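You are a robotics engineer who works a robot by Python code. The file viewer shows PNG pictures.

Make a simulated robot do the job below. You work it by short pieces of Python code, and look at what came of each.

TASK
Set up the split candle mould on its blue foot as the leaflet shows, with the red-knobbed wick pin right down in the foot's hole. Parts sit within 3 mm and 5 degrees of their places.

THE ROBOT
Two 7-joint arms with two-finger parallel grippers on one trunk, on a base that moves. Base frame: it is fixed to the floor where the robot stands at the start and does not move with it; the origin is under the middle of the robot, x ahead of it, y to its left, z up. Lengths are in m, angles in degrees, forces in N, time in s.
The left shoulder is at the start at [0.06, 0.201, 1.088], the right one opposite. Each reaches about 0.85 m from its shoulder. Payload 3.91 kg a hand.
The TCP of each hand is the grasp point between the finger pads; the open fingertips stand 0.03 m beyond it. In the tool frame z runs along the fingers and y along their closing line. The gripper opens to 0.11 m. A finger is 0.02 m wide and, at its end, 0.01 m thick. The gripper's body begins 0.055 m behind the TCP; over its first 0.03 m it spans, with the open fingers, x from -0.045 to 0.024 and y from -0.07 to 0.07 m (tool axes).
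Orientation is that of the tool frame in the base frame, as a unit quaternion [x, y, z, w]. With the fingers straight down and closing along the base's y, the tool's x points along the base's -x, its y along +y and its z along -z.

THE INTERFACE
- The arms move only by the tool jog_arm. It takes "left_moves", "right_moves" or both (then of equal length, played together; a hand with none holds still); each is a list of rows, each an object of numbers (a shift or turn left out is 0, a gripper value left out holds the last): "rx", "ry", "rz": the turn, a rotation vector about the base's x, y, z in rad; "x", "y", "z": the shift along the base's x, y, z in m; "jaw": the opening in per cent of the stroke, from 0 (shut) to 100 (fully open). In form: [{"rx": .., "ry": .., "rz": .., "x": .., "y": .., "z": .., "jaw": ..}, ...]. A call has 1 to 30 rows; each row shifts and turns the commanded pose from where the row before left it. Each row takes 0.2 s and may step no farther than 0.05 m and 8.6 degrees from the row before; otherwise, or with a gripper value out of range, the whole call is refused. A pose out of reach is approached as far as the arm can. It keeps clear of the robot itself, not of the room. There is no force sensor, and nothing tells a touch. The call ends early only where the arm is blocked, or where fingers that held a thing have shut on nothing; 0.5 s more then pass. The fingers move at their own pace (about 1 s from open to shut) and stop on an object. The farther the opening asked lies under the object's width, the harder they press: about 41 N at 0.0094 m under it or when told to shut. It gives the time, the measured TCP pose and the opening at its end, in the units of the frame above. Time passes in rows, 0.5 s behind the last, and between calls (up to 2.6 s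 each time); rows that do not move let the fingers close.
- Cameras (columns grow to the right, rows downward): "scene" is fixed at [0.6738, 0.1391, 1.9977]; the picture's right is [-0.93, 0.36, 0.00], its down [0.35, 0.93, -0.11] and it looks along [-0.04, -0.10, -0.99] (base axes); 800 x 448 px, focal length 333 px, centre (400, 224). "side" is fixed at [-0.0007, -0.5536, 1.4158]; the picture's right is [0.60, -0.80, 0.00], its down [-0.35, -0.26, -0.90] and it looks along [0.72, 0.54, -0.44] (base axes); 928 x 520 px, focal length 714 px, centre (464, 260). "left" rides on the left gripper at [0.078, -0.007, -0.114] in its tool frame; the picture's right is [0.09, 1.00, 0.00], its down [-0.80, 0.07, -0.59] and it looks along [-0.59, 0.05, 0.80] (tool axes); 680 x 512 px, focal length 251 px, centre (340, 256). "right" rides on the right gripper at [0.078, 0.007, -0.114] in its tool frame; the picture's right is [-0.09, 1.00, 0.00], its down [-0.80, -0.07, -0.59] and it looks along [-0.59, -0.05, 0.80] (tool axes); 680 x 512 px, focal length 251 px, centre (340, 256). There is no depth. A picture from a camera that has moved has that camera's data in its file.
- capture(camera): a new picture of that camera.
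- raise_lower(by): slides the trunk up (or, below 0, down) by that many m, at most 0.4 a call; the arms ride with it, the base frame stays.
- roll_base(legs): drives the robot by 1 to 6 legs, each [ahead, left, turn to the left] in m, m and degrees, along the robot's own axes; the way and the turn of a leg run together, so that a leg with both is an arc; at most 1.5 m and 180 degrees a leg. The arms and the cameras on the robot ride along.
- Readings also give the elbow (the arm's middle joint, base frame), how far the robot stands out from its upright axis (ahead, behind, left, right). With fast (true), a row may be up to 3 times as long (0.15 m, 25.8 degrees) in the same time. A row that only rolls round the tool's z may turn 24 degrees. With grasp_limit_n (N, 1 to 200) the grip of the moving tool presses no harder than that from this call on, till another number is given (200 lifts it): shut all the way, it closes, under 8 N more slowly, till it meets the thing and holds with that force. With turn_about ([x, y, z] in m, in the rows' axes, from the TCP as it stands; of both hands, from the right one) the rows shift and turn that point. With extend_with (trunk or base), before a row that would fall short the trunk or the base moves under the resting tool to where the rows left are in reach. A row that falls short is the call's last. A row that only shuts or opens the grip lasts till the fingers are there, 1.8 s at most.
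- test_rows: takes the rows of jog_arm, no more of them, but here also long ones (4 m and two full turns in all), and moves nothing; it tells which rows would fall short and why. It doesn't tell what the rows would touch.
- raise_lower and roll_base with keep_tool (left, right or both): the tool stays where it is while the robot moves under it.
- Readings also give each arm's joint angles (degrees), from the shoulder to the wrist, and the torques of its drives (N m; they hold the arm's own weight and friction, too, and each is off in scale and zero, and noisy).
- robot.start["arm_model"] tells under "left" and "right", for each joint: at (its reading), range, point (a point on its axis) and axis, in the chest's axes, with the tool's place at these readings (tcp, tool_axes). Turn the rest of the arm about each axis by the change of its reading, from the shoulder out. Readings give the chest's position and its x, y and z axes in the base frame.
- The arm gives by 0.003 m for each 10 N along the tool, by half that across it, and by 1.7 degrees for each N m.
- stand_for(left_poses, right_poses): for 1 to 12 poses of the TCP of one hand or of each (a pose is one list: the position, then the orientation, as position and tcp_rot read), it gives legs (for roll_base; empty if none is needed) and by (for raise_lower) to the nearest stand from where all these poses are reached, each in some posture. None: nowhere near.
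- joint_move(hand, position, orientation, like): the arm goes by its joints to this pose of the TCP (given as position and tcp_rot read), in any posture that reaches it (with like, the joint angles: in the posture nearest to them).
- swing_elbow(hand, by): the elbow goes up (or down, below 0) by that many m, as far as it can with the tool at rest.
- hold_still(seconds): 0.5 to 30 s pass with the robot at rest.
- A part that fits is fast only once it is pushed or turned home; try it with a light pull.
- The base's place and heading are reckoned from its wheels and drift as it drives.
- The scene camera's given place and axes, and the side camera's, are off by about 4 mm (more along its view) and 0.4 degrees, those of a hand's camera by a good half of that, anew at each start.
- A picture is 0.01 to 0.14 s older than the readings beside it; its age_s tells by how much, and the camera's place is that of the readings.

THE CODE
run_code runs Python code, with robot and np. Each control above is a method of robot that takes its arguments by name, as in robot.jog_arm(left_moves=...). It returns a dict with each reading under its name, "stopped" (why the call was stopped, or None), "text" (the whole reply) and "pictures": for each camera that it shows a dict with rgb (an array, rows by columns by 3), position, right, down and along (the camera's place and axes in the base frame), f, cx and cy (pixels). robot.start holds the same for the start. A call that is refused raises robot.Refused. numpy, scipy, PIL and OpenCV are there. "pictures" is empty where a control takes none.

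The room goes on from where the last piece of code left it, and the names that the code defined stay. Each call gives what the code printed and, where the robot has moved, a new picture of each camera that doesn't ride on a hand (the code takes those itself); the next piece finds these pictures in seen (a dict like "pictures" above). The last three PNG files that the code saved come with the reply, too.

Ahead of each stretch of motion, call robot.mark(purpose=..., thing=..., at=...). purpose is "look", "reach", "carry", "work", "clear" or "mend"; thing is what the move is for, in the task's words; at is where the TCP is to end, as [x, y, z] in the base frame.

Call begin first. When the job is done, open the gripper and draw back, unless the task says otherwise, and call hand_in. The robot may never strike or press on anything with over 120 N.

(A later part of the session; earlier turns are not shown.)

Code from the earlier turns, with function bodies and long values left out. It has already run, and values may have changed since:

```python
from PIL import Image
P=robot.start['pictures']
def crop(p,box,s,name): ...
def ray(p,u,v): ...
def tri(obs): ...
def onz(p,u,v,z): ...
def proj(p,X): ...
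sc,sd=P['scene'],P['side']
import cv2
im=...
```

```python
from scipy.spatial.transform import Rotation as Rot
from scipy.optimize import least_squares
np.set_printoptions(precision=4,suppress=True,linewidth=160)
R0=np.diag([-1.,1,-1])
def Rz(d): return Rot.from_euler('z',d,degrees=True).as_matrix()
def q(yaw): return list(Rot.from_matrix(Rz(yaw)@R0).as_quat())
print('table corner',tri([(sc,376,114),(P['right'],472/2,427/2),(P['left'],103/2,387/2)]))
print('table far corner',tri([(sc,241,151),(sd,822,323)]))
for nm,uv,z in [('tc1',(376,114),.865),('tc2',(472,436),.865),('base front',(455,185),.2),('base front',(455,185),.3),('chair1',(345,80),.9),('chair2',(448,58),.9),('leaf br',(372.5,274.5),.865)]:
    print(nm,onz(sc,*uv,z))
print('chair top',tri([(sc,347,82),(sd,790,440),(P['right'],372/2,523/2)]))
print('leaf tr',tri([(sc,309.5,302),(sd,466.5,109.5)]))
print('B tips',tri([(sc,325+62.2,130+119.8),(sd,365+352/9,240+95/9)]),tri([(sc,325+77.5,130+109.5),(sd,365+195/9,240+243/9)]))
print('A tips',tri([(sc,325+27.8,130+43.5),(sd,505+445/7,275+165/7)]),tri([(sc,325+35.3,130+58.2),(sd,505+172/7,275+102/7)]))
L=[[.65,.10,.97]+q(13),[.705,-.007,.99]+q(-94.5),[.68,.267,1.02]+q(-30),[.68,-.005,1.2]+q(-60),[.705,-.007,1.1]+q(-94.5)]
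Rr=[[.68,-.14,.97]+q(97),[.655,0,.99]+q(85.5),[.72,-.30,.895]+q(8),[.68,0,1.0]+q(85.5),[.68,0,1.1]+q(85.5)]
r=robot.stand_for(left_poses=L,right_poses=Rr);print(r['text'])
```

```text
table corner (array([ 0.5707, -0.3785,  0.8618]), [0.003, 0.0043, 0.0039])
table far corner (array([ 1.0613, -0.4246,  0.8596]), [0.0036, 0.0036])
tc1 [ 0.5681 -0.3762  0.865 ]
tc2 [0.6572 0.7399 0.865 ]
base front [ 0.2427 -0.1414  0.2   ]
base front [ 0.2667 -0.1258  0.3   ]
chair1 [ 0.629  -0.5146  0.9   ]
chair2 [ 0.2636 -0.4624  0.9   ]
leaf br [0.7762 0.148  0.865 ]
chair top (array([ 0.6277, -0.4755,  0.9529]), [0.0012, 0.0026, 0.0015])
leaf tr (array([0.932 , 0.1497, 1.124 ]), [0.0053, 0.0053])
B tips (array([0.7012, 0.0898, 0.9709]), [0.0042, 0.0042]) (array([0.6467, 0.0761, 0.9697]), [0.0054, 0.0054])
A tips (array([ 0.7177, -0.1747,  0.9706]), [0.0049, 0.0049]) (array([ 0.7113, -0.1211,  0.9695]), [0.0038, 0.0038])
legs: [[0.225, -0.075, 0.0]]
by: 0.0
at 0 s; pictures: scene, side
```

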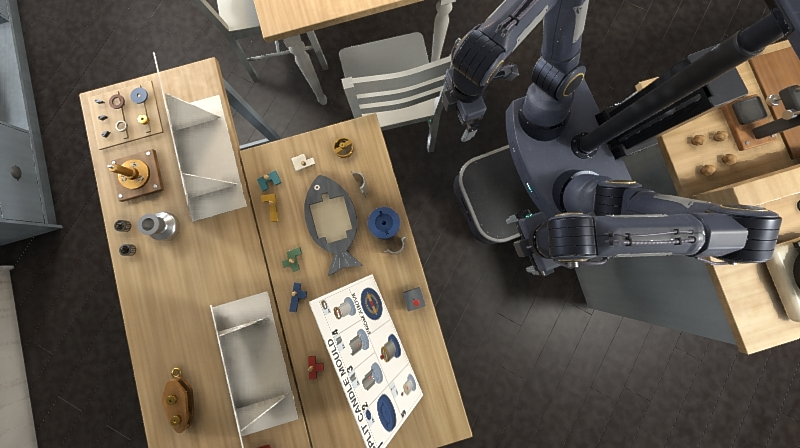

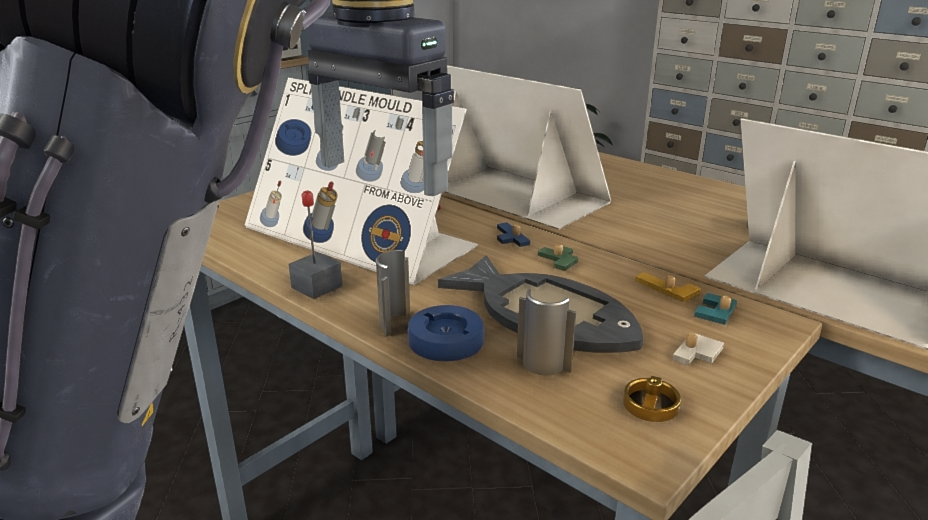

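```python
AM=robot.start['arm_model']
def fk(hand,qd):
    m=AM[hand];R=np.eye(3);t=np.zeros(3);pts=[]
    for i in range(7):
        a=np.array(m['axis'][i]);a=a/np.linalg.norm(a);p=np.array(m['point'][i])
        pts.append(R@p+t)
        Ri=Rot.from_rotvec(a*np.radians(qd[i]-m['at'][i])).as_matrix()
        t=R@(p-Ri@p)+t;R=R@Ri
    return R@np.array(m['tcp'])+t,R@np.array(m['tool_axes']).T,np.array(pts)
def ik(hand,p,Rm,q0):
    lo,hi=np.array(AM[hand]['range']).T
    def f(x):
        a,b,_=fk(hand,x);return np.r_[(a-p)*1000,Rot.from_matrix(b@Rm.T).as_rotvec()*300,(x-q0)*0.01]
    s=least_squares(f,np.clip(q0,lo+1,hi-1),bounds=(lo,hi));return s.x,np.linalg.norm(s.fun[:6])
for st in [(0.22,-0.02),(0.26,-0.03)]:
    ch=np.array([st[0],st[1],1.088]);print(st)
    for h,LL in(('left',L),('right',Rr)):
        qq=np.array(AM[h]['at'])
        for p in LL:
            qq,e=ik(h,np.array(p[:3])-ch,Rot.from_quat(p[3:]).as_matrix(),qq);print(h,p[:3],qq.round(0),round(e,1),fk(h,qq)[2][3]+ch)
for uv in [(461,168),(487,243),(505,148)]: print(onz(sc,*uv,.25))
print('chair feet',onz(sc,430,150,0),onz(P['right'],538/2,108/2,0),onz(P['right'],555/2,295/2,0),'table leg',onz(P['right'],605/2,283/2,0))
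```

```text
(0.22, -0.02)
left [0.65, 0.1, 0.97] [-20.  32.  -5. 106. -22.  49.  44.] 0.0 [0.4475 0.2228 1.378 ]
left [0.705, -0.007, 0.99] [-14.  47.  19.  85. -35.  65. -46.] 0.0 [0.5165 0.2036 1.3272]
left [0.68, 0.267, 1.02] [  6.  23.   1.  97. -24.  61. -23.] 0.0 [0.4093 0.3003 1.3763]
left [0.68, -0.005, 1.2] [-27.  34.  14.  66. -23.  94. -19.] 0.0 [0.4439 0.1977 1.3826]
left [0.705, -0.007, 1.1] [-19.  40.  19.  76. -29.  80. -51.] 0.0 [0.4823 0.2052 1.3568]
right [0.68, -0.14, 0.97] [  8.  40.  32. 100. -45.  62. -51.] 0.0 [ 0.491  -0.3391  1.3233]
right [0.655, 0, 0.99] [-12.  47.  30.  93. -42.  66. -24.] 0.0 [ 0.5198 -0.2502  1.3232]
right [0.72, -0.3, 0.895] [ 14.  41.   7.  93. -34.  48.   7.] 0.0 [ 0.4953 -0.3586  1.3083]
right [0.68, 0, 1.0] [-14.  48.  27.  87. -40.  68. -29.] 0.0 [ 0.5218 -0.2422  1.3219]
right [0.68, 0, 1.1] [-17.  42.  31.  77. -35.  82. -32.] 0.0 [ 0.4945 -0.2473  1.347 ]
(0.26, -0.03)
left [0.65, 0.1, 0.97] [-20.  27.  -5. 115. -24.  46.  46.] 0.0 [0.4614 0.2248 1.3899]
left [0.705, -0.007, 0.99] [-14.  41.  20.  95. -35.  61. -43.] 0.0 [0.5355 0.2079 1.3448]
left [0.68, 0.267, 1.02] [  8.  17.   1. 105. -24.  59. -24.] 0.0 [0.4153 0.2944 1.3878]
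left [0.68, -0.005, 1.2] [-26.  27.  16.  76. -22.  92. -16.] 0.0 [0.455  0.2109 1.3949]
left [0.705, -0.007, 1.1] [-18.  34.  21.  85. -28.  78. -48.] 0.0 [0.4962 0.2148 1.3725]
right [0.68, -0.14, 0.97] [  7.  36.  33. 108. -45.  59. -45.] 0.0 [ 0.5145 -0.3488  1.3374]
right [0.655, 0, 0.99] [-15.  45.  31.  99. -42.  63. -18.] 0.0 [ 0.548  -0.2574  1.3351]
right [0.72, -0.3, 0.895] [ 13.  37.   6. 102. -35.  43.  10.] 0.0 [ 0.5163 -0.3663  1.3269]
right [0.68, 0, 1.0] [-16.  45.  28.  94. -39.  65. -23.] 0.0 [ 0.5481 -0.2508  1.3356]
right [0.68, 0, 1.1] [-18.  38.  32.  85. -33.  80. -27.] 0.0 [ 0.5177 -0.2607  1.3598]
[ 0.1897 -0.2085  0.25  ]
[0.214 0.214 0.25 ]
[-0.0746 -0.2264  0.25  ]
chair feet [ 0.2567 -0.4325  0.    ] [ 0.2615 -0.4285  0.    ] [ 0.629  -0.4807  0.    ] table leg [ 0.6124 -0.3491  0.    ]
at 0 s; pictures: none, as the robot has not moved
```

```python
robot.mark(purpose="reach",thing="mould half (drive up to the table)",at=[0.628,0.18,1.235])
r=robot.roll_base(legs=[[0.23,-0.02,0]]);print(r['text'])
SH=[]
def snap(cam,tag=''):
    r=robot.capture(camera=cam);p=dict(r['pictures'][cam]);p['cam']=cam;p['tag']=tag
    p['rd']={k:v for k,v in r.items() if k not in('pictures','text')};SH.append(p);return p
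l1=snap('left','1');r1=snap('right','1')
print(l1['rd'])
crop(l1,(0,0,680,330),2,'a.png');crop(r1,(0,0,680,330),2,'b.png')
```

```text
clock: 2.1
left_position: [0.626, 0.1797, 1.2361]
left_tcp_rot: [0.0, 1.0, 0.0, -0.002]
left_width: 0.1099
left_joint angles: [-18.6, 7.7, 1.5, 82.7, -19.1, 96.4, 19.1]
left_joint torques: [-3.58, -5.56, 3.07, -7.88, 0.06, 0.08, 0.01]
left_elbow: [0.3318, 0.2864, 1.408]
right_position: [0.6512, -0.1641, 1.2399]
right_tcp_rot: [0.002, 1.0, -0.001, -0.001]
right_width: 0.11
right_joint angles: [-13.4, 16.0, 17.2, 76.1, -22.1, 98.6, 29.1]
right_joint torques: [-2.09, -14.19, 1.76, -4.87, -0.1, -0.05, -0.03]
right_elbow: [0.3791, -0.3135, 1.4014]
trunk travel left (down, up): [-0.532, 0.058]
robot x, y, heading: [0.2258, -0.02, -0.1]
stands out: [0.474, 0.287, 0.375, 0.37]
chest position: [0.2292, -0.0196, 1.0881]
chest axes: [[1.0, -0.0023, -0.0019], [0.0023, 1.0, -0.0001], [0.0019, 0.0001, 1.0]]
{'stopped': None, 'taken': ''}
at 2 s; pictures: scene, side, a.png, b.png
```

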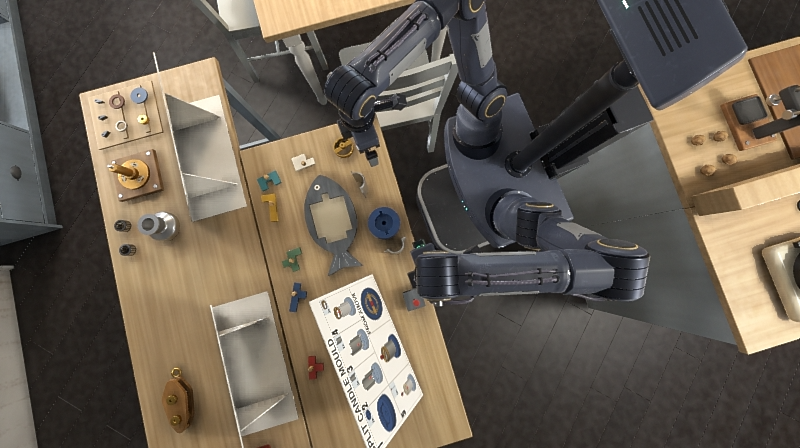

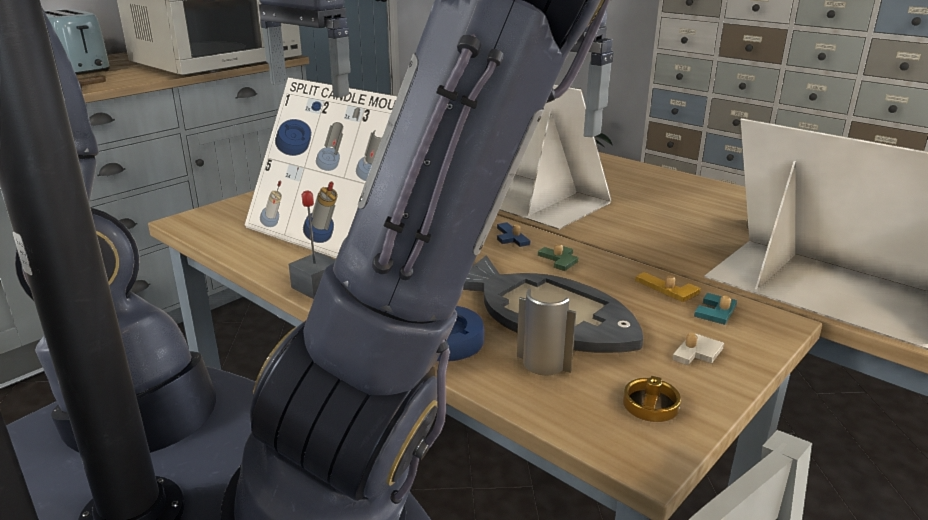

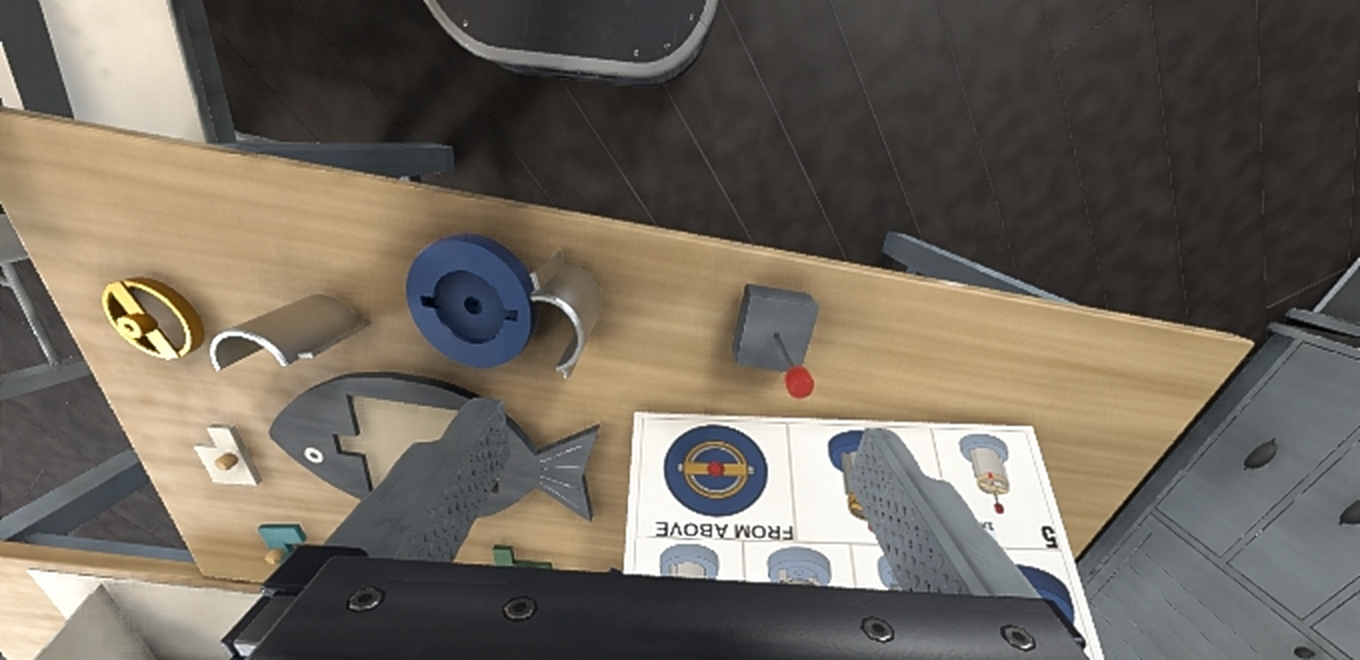

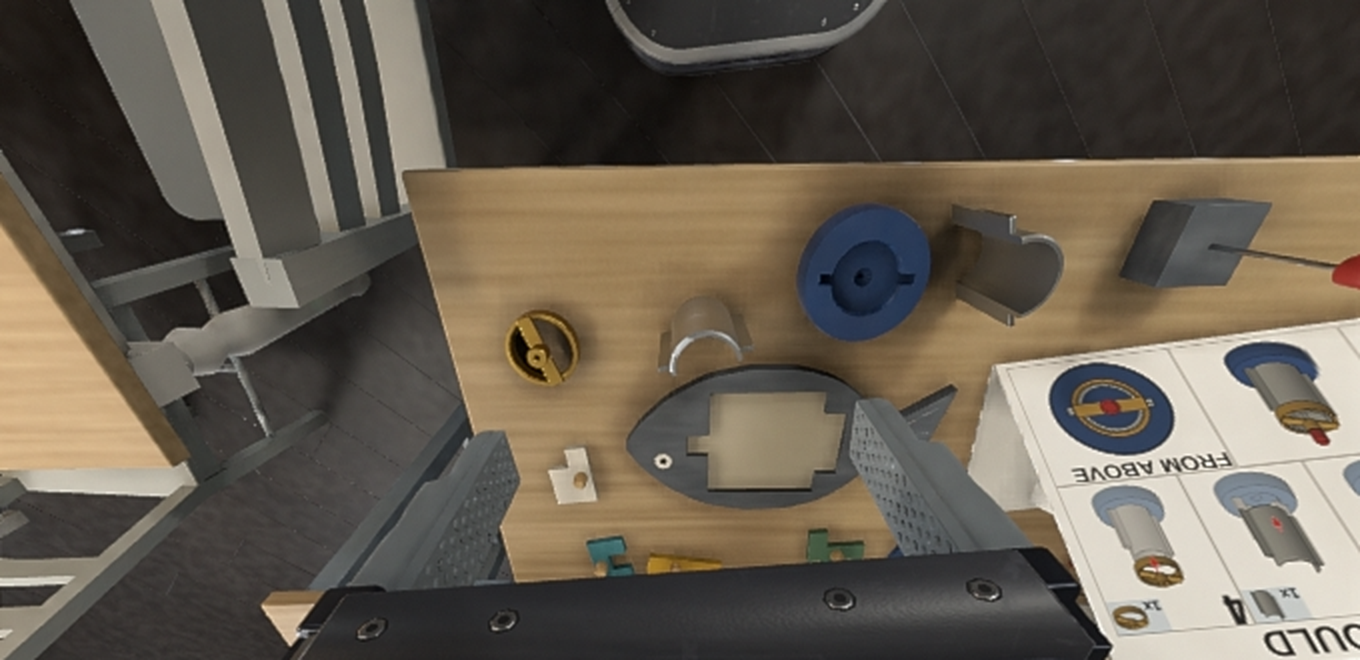

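```python
ST=r
print({k:v for k,v in l1.items() if k!='rgb'});print({k:v for k,v in r1.items() if k!='rgb'})
crop(l1,(195,105,315,200),12,'a.png');crop(r1,(390,90,540,180),10,'b.png')
Image.fromarray(r1['rgb']).crop((500,160,680,330)).resize((180*7,170*7),Image.LANCZOS).rotate(180).save('c.png')
```

```text
{'position': array([0.5481, 0.1742, 1.35  ]), 'right': array([-0.0861,  0.9962,  0.0006]), 'down': array([0.8036, 0.0691, 0.5911]), 'along': array([ 0.5889,  0.0513, -0.8065]), 'f': 251.3, 'cx': 340.0, 'cy': 256.0, 'age_s': 0.032, 'cam': 'left', 'tag': '1', 'rd': {'stopped': None, 'taken': ''}}
{'position': array([ 0.5721, -0.1561,  1.3546]), 'right': array([0.0912, 0.9959, 0.    ]), 'down': array([ 0.8035, -0.0737,  0.5909]), 'along': array([ 0.5883, -0.0539, -0.8068]), 'f': 251.3, 'cx': 340.0, 'cy': 256.0, 'age_s': 0.05, 'cam': 'right', 'tag': '1', 'rd': {'stopped': None, 'taken': ''}}
at 2 s; pictures: a.png, b.png, c.png
```

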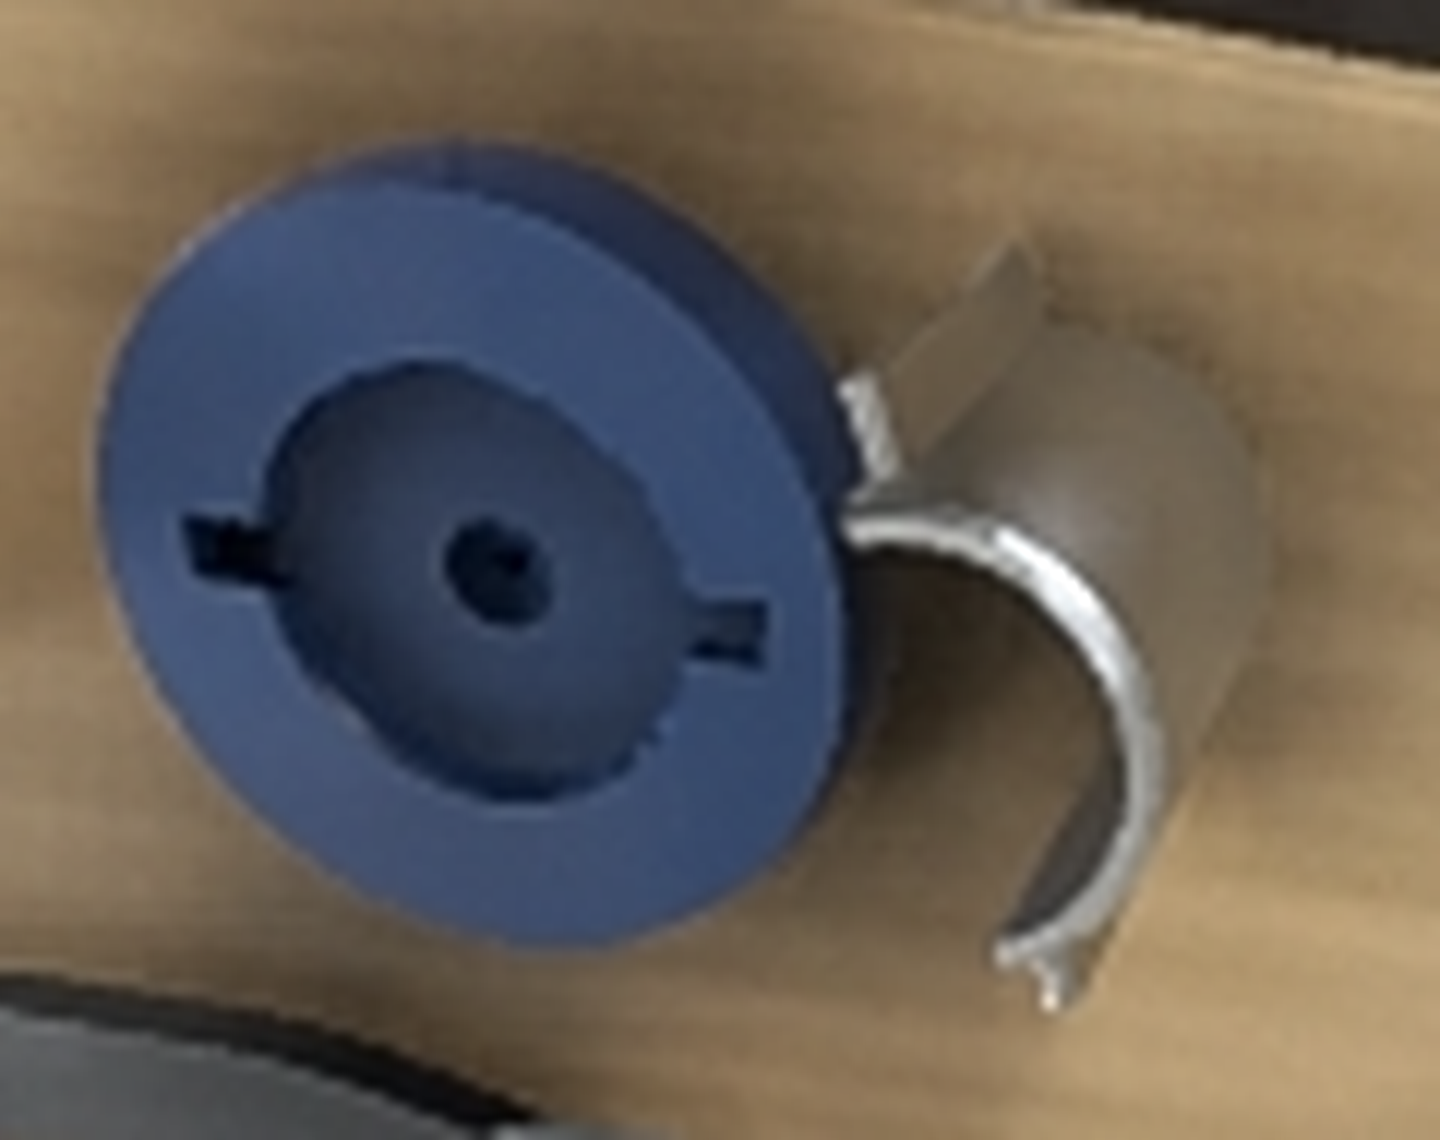

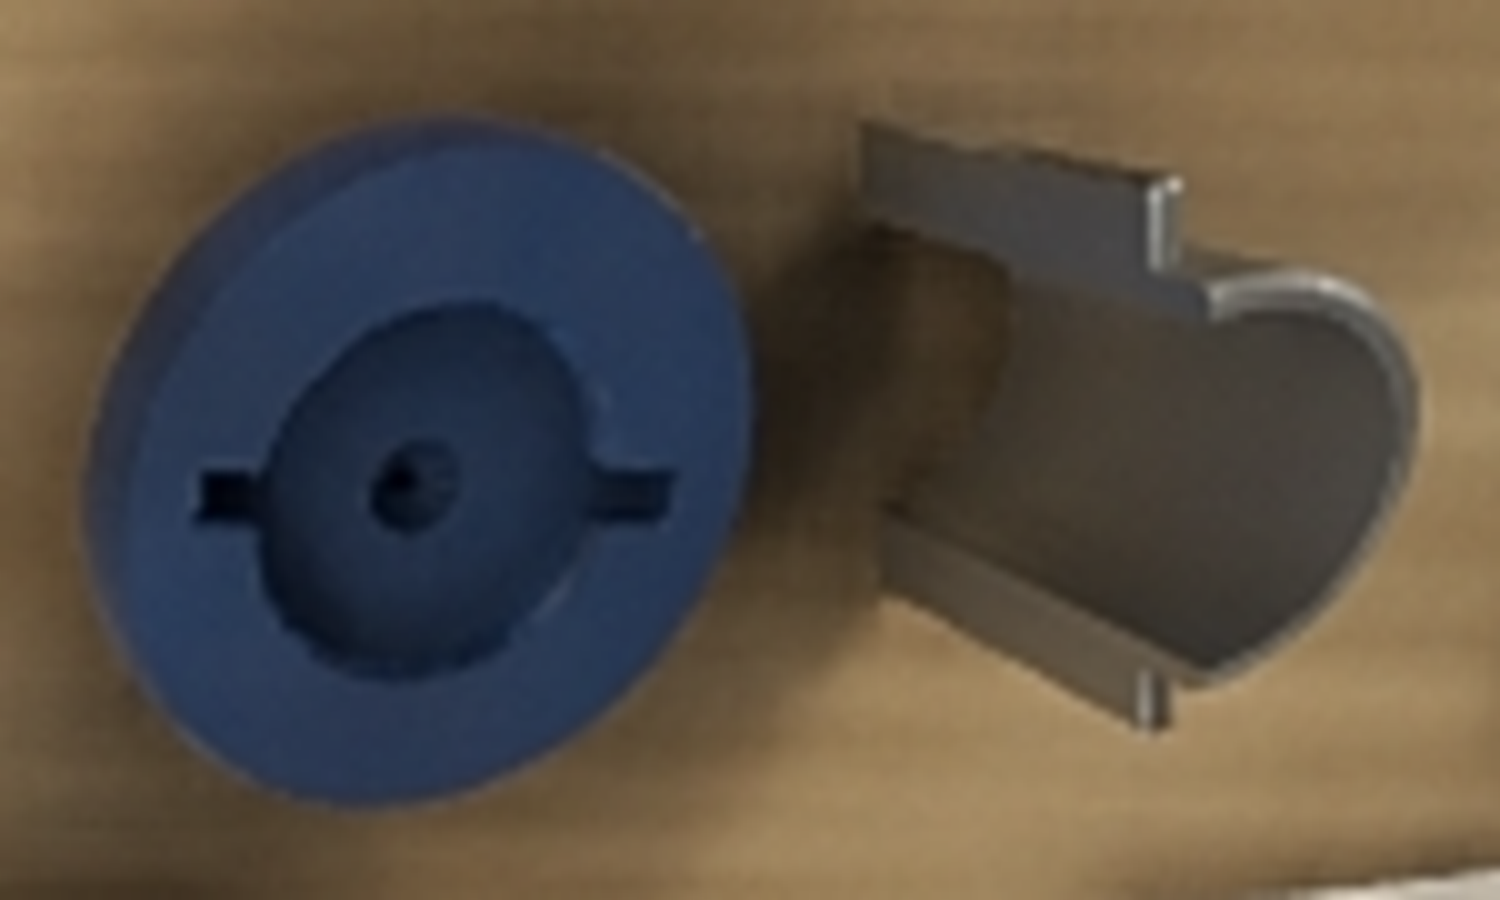

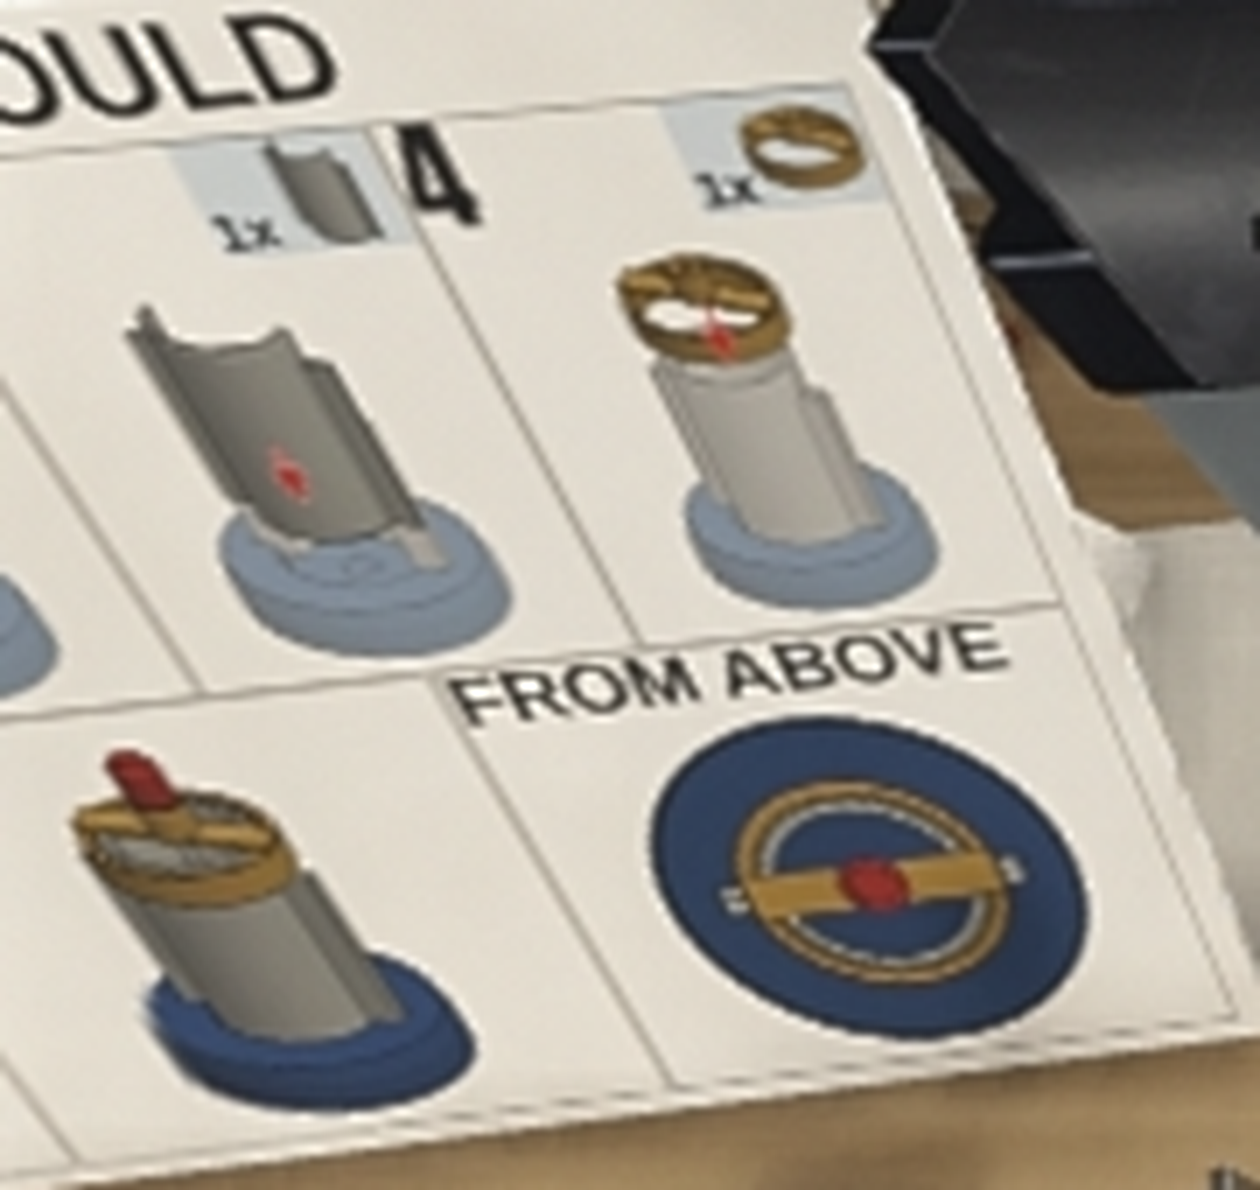

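```python
from PIL import ImageDraw
# parameters: name -> [value, prior mean, prior sigma]
PR={}
def par(n,v,s): PR[n]=[v,v,s]
for n,v,s in [('zt',.862,.01),('Rf',.054,.01),('Hf',.03,.01),('Rc',.031,.01),('Rp',.029,.005),('Hp',.018,.01),('sw',.004,.003),('Rs',.039,.01),('Rh',.008,.005),
  ('Ro',.028,.005),('Ri',.025,.005),('H',.108,.02),('Hfl',.09,.02),('Rfl',.037,.01),('tf',.003,.001),
  ('rRo',.033,.005),('rRi',.029,.005),('rH',.018,.01),('rbw',.006,.003),('rbH',.022,.01),('rhR',.008,.003),('rhH',.035,.01),('rhr',.004,.003)]: par(n,v,s)
def circ(r,z,a0=0,a1=360,n=121):
    a=np.radians(np.linspace(a0,a1,n));return np.c_[r*np.cos(a),r*np.sin(a),np.full(n,z)]
def curve(kind,c,g):
    A=lambda *p:np.array(p,float)
    if kind=='foot':
        if c=='top':return circ(g['Rf'],g['Hf'])
        if c=='bot':return circ(g['Rf'],0)
        if c=='ch':return circ(g['Rc'],g['Hf'])
        if c=='floor':return circ(g['Rp'],g['Hp'])
        if c=='hole':return circ(g['Rh'],g['Hp'])
        sx=1 if c[1]=='+' else -1; sy=1 if c[2]=='+' else -1
        if c[0]=='s':return A([sx*g['sw'],sy*g['Rs'],g['Hf']])
        if c[0]=='e':return A([sx*g['sw'],sy*g['Rc'],g['Hf']],[sx*g['sw'],sy*g['Rs'],g['Hf']])
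        if c[0]=='n':return A([-g['sw'],sy*g['Rs'],g['Hf']],[g['sw'],sy*g['Rs'],g['Hf']])
    if kind=='shell':   # convex side +x, flanges along +-y
        if c in('to','ti','bo','bi'):return circ(g['Ro'] if c[1]=='o' else g['Ri'],g['H'] if c[0]=='t' else 0,-90,90,61)
        s=1 if c[-1]=='+' else -1;c=c[:-1]
        pt={'fts':[0,s*g['Rfl'],g['Hfl']],'ftb':[g['tf'],s*g['Rfl'],g['Hfl']],'fbs':[0,s*g['Rfl'],0],'fbb':[g['tf'],s*g['Rfl'],0],
            'tis':[0,s*g['Ri'],g['H']],'tos':[0,s*g['Ro'],g['H']],'bis':[0,s*g['Ri'],0],'frs':[0,s*g['Ro'],g['Hfl']],'frb':[g['tf'],s*g['Ro'],g['Hfl']],'brb':[g['tf'],s*g['Ro'],0]}
        return A(*[pt[k] for k in c.split('_')])
    if kind=='ring':    # bar along y
        if c=='to':return circ(g['rRo'],g['rH'])
        if c=='ti':return circ(g['rRi'],g['rH'])
        if c=='bo':return circ(g['rRo'],0)
        if c=='bi':return circ(g.get('rRb',g['rRi']),0)
        if c=='hub':return circ(g['rhR'],g['rhH'])
        if c=='hh':return circ(g['rhr'],g['rhH'])
        if c=='hc':return A([0,0,g['rhH']])
        s=1 if c[-1]=='+' else -1
        return A([s*g['rbw'],-g['rRo'],g['rbH']],[s*g['rbw'],g['rRo'],g['rbH']])
ALLC={'foot':['top','bot','ch','floor','hole','e++','e+-','e-+','e--','n++','n+-'],
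 'shell':['to','ti','bo','bi']+[k+s for s in'+-' for k in['tis_tos_frs_fts_fbs_bis_tis','frb_ftb_fbb_brb','fts_ftb','fbs_fbb']],
 'ring':['to','ti','bo','bi','hub','hh','bar+','bar-']}
OBJ={};VIEW={};OBS=[]
def obj_table(name,kind,x,y,yaw,zf=lambda g:g['zt']):
    par(name+'x',x,.03);par(name+'y',y,.03);par(name+'a',yaw,20)
    OBJ[name]=(kind,lambda g,v:(Rz(g[name+'a']),np.array([g[name+'x'],g[name+'y'],zf(g)])))
def vec(g,n):return np.array([g[n+'0'],g[n+'1'],g[n+'2']])
def parv(n,s,v=(0,0,0)):
    for i in range(3):par(n+str(i),float(v[i]),s if np.isscalar(s) else s[i])
def rv(x):return cv2.Rodrigues(np.radians(np.asarray(x,float)))[0]
for c in('left','right'):parv(c+'T',.0025);parv(c+'R',.25)
def orth(M):u,_,vt=np.linalg.svd(M);return u@vt
def add_view(name,p,st=None,sT=.0008,sR=.15):
    Rc=orth(np.c_[p['right'],p['down'],p['along']]);v={'p':p,'Rc':Rc,'tc':np.array(p['position'],float),'cam':p.get('cam'),'name':name}
    if v['cam'] in('left','right'):
        v['Rt']=Rot.from_quat(st[v['cam']+'_tcp_rot']).as_matrix();v['tt']=np.array(st[v['cam']+'_position']);v['st']={k:x for k,x in st.items() if k!='pictures'}
        v['Rt']=Rc@MOUNT[v['cam']][0].T; v['tt']=v['tc']-v['Rt']@MOUNT[v['cam']][1]
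    parv(name+'T',sT);parv(name+'R',sR);VIEW[name]=v
MOUNT={}
for c,pp in(('left',l1),('right',r1)):
    Ms=[];ts=[]
    for p,st in((pp,ST),(P[c],robot.start)):
        Rt=Rot.from_quat(st[c+'_tcp_rot']).as_matrix();Ms.append(Rt.T@np.c_[p['right'],p['down'],p['along']]);ts.append(Rt.T@(p['position']-np.array(st[c+'_position'])))
    MOUNT[c]=(orth(np.mean(Ms,0)),np.mean(ts,0));print(c,MOUNT[c])
def toolpose(g,v):
    n=v['name'];return rv(vec(g,n+'R'))@v['Rt'],v['tt']+vec(g,n+'T')
def campose(g,v):
    n=v['name']
    if v['cam'] in('left','right'):
        R,t=toolpose(g,v);c=v['cam'];return R@rv(vec(g,c+'R'))@MOUNT[c][0],t+R@(MOUNT[c][1]+vec(g,c+'T'))
    return rv(vec(g,n+'R'))@v['Rc'],v['tc']+vec(g,n+'T')
def pj(cp,p,X):
    Y=(np.atleast_2d(X)-cp[1])@cp[0];return np.c_[p['cx']+p['f']*Y[:,0]/Y[:,2],p['cy']+p['f']*Y[:,1]/Y[:,2]]
def ob(view,o,org,s,d,sig=.4):
    for c,pts in d.items():OBS.append((view,o,c,np.atleast_2d(np.array(pts,float))/s+np.array(org),sig))
def dist(U,pts):
    if len(U)==1:return (pts-U).ravel()
    a=U[:-1];d=U[1:]-a;L2=(d*d).sum(1)+1e-12;w=pts[:,None]-a[None]
    t=np.clip((w*d).sum(2)/L2,0,1);e=w-t[...,None]*d;i=(e*e).sum(2).argmin(1);k=np.arange(len(pts))
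    return (d[i,0]*w[k,i,1]-d[i,1]*w[k,i,0])/np.sqrt(L2[i])
G=lambda:{k:v[0] for k,v in PR.items()}
EXTRA=[]
def resid(g,obs):
    cp={};op={};out=[]
    for vn,o,c,pts,sig in obs:
        v=VIEW[vn]
        if vn not in cp:cp[vn]=campose(g,v)
        if (vn,o) not in op:op[vn,o]=OBJ[o][1](g,v)
        R,t=op[vn,o];cv=curve(OBJ[o][0],c,g) if not callable(c) else c(g,R.T@(cp[vn][1]-t))
        out.append(dist(pj(cp[vn],v['p'],cv@R.T+t),pts)/sig)
    return out
class Trk(dict):
    def __getitem__(s,k):s.used.add(k);return dict.__getitem__(s,k)
    def get(s,k,d=None):return s[k] if k in s else d
def solve(it=8,show=True):
    global COV,NAMES
    NAMES=list(PR);ix={n:i for i,n in enumerate(NAMES)};mu=np.array([PR[n][1] for n in NAMES]);sg=np.array([PR[n][2] for n in NAMES]);g=G()
    dep={n:[] for n in NAMES}
    for j,o in enumerate(OBS):
        t=Trk(g);t.used=set();resid(t,[o])
        for n in t.used:dep[n].append(j)
    ex=lambda g:np.concatenate([np.atleast_1d(f(g)) for f in EXTRA]) if EXTRA else np.zeros(0)
    for _ in range(it):
        rs=resid(g,OBS);off=np.r_[0,np.cumsum([len(x) for x in rs])];r=np.concatenate(rs);e0=ex(g);J=np.zeros((len(r),len(NAMES)));Je=np.zeros((len(e0),len(NAMES)))
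        for n in NAMES:
            h=1e-4;g2=dict(g);g2[n]+=h*sg[ix[n]]
            for j,x in zip(dep[n],resid(g2,[OBS[j] for j in dep[n]])):J[off[j]:off[j+1],ix[n]]=(x-rs[j])/h
            Je[:,ix[n]]=(ex(g2)-e0)/h
        w=1/np.sqrt(1+(r/2)**2);x=(np.array([g[n] for n in NAMES])-mu)/sg
        Hh=(J*w[:,None]).T@J+Je.T@Je+np.eye(len(x));dx=-np.linalg.solve(Hh,(J*w[:,None]).T@r+Je.T@e0+x)
        for n in NAMES:g[n]+=dx[ix[n]]*sg[ix[n]]
        if np.abs(dx).max()<2e-3:break
    for n in NAMES:PR[n][0]=g[n]
    COV=np.linalg.inv(Hh)*np.outer(sg,sg)
    rs=resid(g,OBS)
    if show:
        print('rms',np.sqrt(np.mean(np.concatenate(rs)**2)))
        for o,x in zip(OBS,rs):
            if np.abs(x).max()>2.5:print('  big',o[:3],(x*o[4]).round(1))
def rep(*ns):
    print('  '.join('%s=%.4f(%.4f)'%(n,PR[n][0],np.sqrt(COV[NAMES.index(n),NAMES.index(n)])) for n in ns))
def overlay(vn,objs,box,s,name,gamma=1):
    v=VIEW[vn];g=G();rgb=(255*(v['p']['rgb']/255.)**gamma).astype('uint8');im=Image.fromarray(rgb).crop(box);im=im.resize((im.width*s,im.height*s),Image.BICUBIC);d=ImageDraw.Draw(im);cp=campose(g,v)
    for o,col in zip(objs,['yellow','lime','red','cyan','magenta','white']):
        R,t=OBJ[o][1](g,v)
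        for c in ALLC[OBJ[o][0]]:
            U=(pj(cp,v['p'],curve(OBJ[o][0],c,g)@R.T+t)-box[:2])*s;d.line([tuple(u) for u in U],fill=col,width=1)
    im.save(name)
obj_table('F','foot',.68,-.005,-4.5);obj_table('B','shell',.674,.083,103)
add_view('l1',l1,ST);add_view('r1',r1,ST);sd['cam']='side';sc['cam']='scene';add_view('sd',sd,sT=.006,sR=.4);add_view('sc',sc,sT=.006,sR=.4)
ob('l1','F',(195,105),12,{'top':[(100,450),(130,330),(200,240),(300,185),(400,183),(500,205),(600,260),(700,350),(780,460),(835,590),(845,700),(815,810),(740,895),(640,940),(540,950),(420,925),(300,850),(200,740),(130,610)],
'bot':[(460,140),(560,160),(660,225),(760,320)],'ch':[(420,360),(330,380),(275,450),(520,382),(610,455),(530,805),(440,785),(350,715),(620,775)],
's--':(180,515),'s+-':(195,572),'s-+':(767,602),'s++':(762,668),'hole':[(445,560),(485,517),(550,580),(510,627)]})
ob('l1','B',(195,105),12,{'to':[(900,513),(1000,530),(1090,595),(1150,700),(1162,790),(1130,890),(1060,950)],'ti':[(880,540),(980,562),(1060,620),(1115,720),(1122,800),(1090,880),(1030,932)],
'fts+':(840,385),'ftb+':(872,373),'fts-':(1045,1010),'fbb+':(1022,240),'bo':[(1100,320),(1200,380),(1265,500)]})
ob('r1','F',(390,90),10,{'top':[(480,140),(380,165),(280,235),(190,340),(135,480),(140,620),(200,745),(280,793),(370,806),(480,785),(590,715),(690,590),(745,460),(748,340),(700,235),(600,160)],
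'bot':[(440,117),(330,140),(220,215),(130,330),(85,480)],'ch':[(480,300),(400,315),(320,375),(270,450),(262,570),(310,655),(400,682),(490,655),(560,595),(605,400),(570,335)],
's--':(200,470),'s+-':(193,523),'s-+':(677,472),'s++':(665,521),'hole':[(370,490),(420,440),(461,480),(410,533)]})
ob('r1','B',(390,90),10,{'fbs+':(862,122),'fbs-':(880,585),'bis-':(885,503),'bis+':(865,215),'fts+':(1148,183),'ftb+':(1180,178),'fts-':(1138,733),'ftb-':(1168,727),'tis+':(1210,320),'tos+':(1208,290),
'to':[(1300,270),(1370,295),(1415,380),(1405,480),(1350,570),(1280,645)],'ti':[(1290,305),(1350,325),(1395,400),(1380,490),(1320,580),(1250,650)]})
ob('sd','F',(365,240),9,{'top':[(740,583),(600,600),(480,655),(400,740),(400,810),(480,880),(600,920),(730,930),(880,910),(1000,855),(1065,770),(1030,685),(900,605)],'bot':[(430,985),(560,1062),(720,1090),(880,1070),(1010,1000)],
'floor':[(650,715),(730,703),(820,718),(880,755)],'ch':[(740,650),(850,672),(918,745),(720,853),(600,830),(535,750)],'hole':[(678,800),(730,778),(778,800),(728,832)]})
ob('sd','B',(365,240),9,{'to':[(100,185),(150,125),(250,93)],'bi':[(260,695),(340,682)],'fts_fbs-':[(392,200),(403,600)],'tos_frs-':[(358,120)],'tos+':(197,255)})
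ob('sc','F',(325,130),10,{'top':[(425,930),(470,815),(590,765),(705,815),(752,930),(705,1043),(590,1090),(472,1043)],'hole':[(568,930),(589,909),(610,930),(589,952)]})
solve();rep('zt','Rf','Hf','Rc','Rp','Hp','sw','Rs','Rh');rep('Ro','Ri','H','Hfl','Rfl','tf');rep('Fx','Fy','Fa','Bx','By','Ba')
overlay('r1',['F','B'],(390,90,540,180),10,'a.png')
crop(r1,(245,135,385,205),11,'b.png');crop(l1,(45,125,195,195),10,'c.png')
```

```text
left (array([[ 0.0854, -0.801 , -0.5925],
       [ 0.9963,  0.068 ,  0.0517],
       [-0.0012, -0.5947,  0.8039]]), array([ 0.0783, -0.0061, -0.1147]))
right (array([[-0.0875, -0.8015, -0.5915],
       [ 0.9962, -0.0711, -0.051 ],
       [-0.0012, -0.5937,  0.8047]]), array([ 0.0784,  0.0065, -0.1144]))
rms 0.997625158272248
  big ('l1', 'F', 'top') [-0.3 -0.2  0.1  0.6  0.1 -0.1 -0.7 -1.1 -1.  -0.3  0.3  0.7  0.5  0.4  0.5  0.6 -0.1 -0.7 -0.7]
  big ('l1', 'F', 'bot') [ 1.   0.7 -0.7 -1.3]
  big ('r1', 'F', 'top') [ 0.1  0.1 -0.6 -0.6 -0.6 -0.8  0.3  0.2  0.  -0.  -0.6 -1.  -0.3  0.1 -0.1 -0.3]
  big ('r1', 'B', 'bis-') [ 1. -0.]
  big ('sd', 'F', 'top') [ 0.2 -0.1 -1.  -0.4  0.7  0.2 -0.  -0.3 -0.2 -0.2  0.4 -0.3  0.3]
zt=0.8576(0.0037)  Rf=0.0534(0.0003)  Hf=0.0284(0.0004)  Rc=0.0308(0.0002)  Rp=0.0299(0.0008)  Hp=0.0186(0.0005)  sw=0.0042(0.0002)  Rs=0.0413(0.0004)  Rh=0.0078(0.0002)
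Ro=0.0289(0.0003)  Ri=0.0249(0.0002)  H=0.1092(0.0009)  Hfl=0.0939(0.0009)  Rfl=0.0400(0.0003)  tf=0.0037(0.0003)
Fx=0.6832(0.0023)  Fy=-0.0018(0.0015)  Fa=-4.6862(0.3763)  Bx=0.6742(0.0022)  By=0.0824(0.0016)  Ba=105.3714(0.2960)
at 2 s; pictures: a.png, b.png, c.png
```

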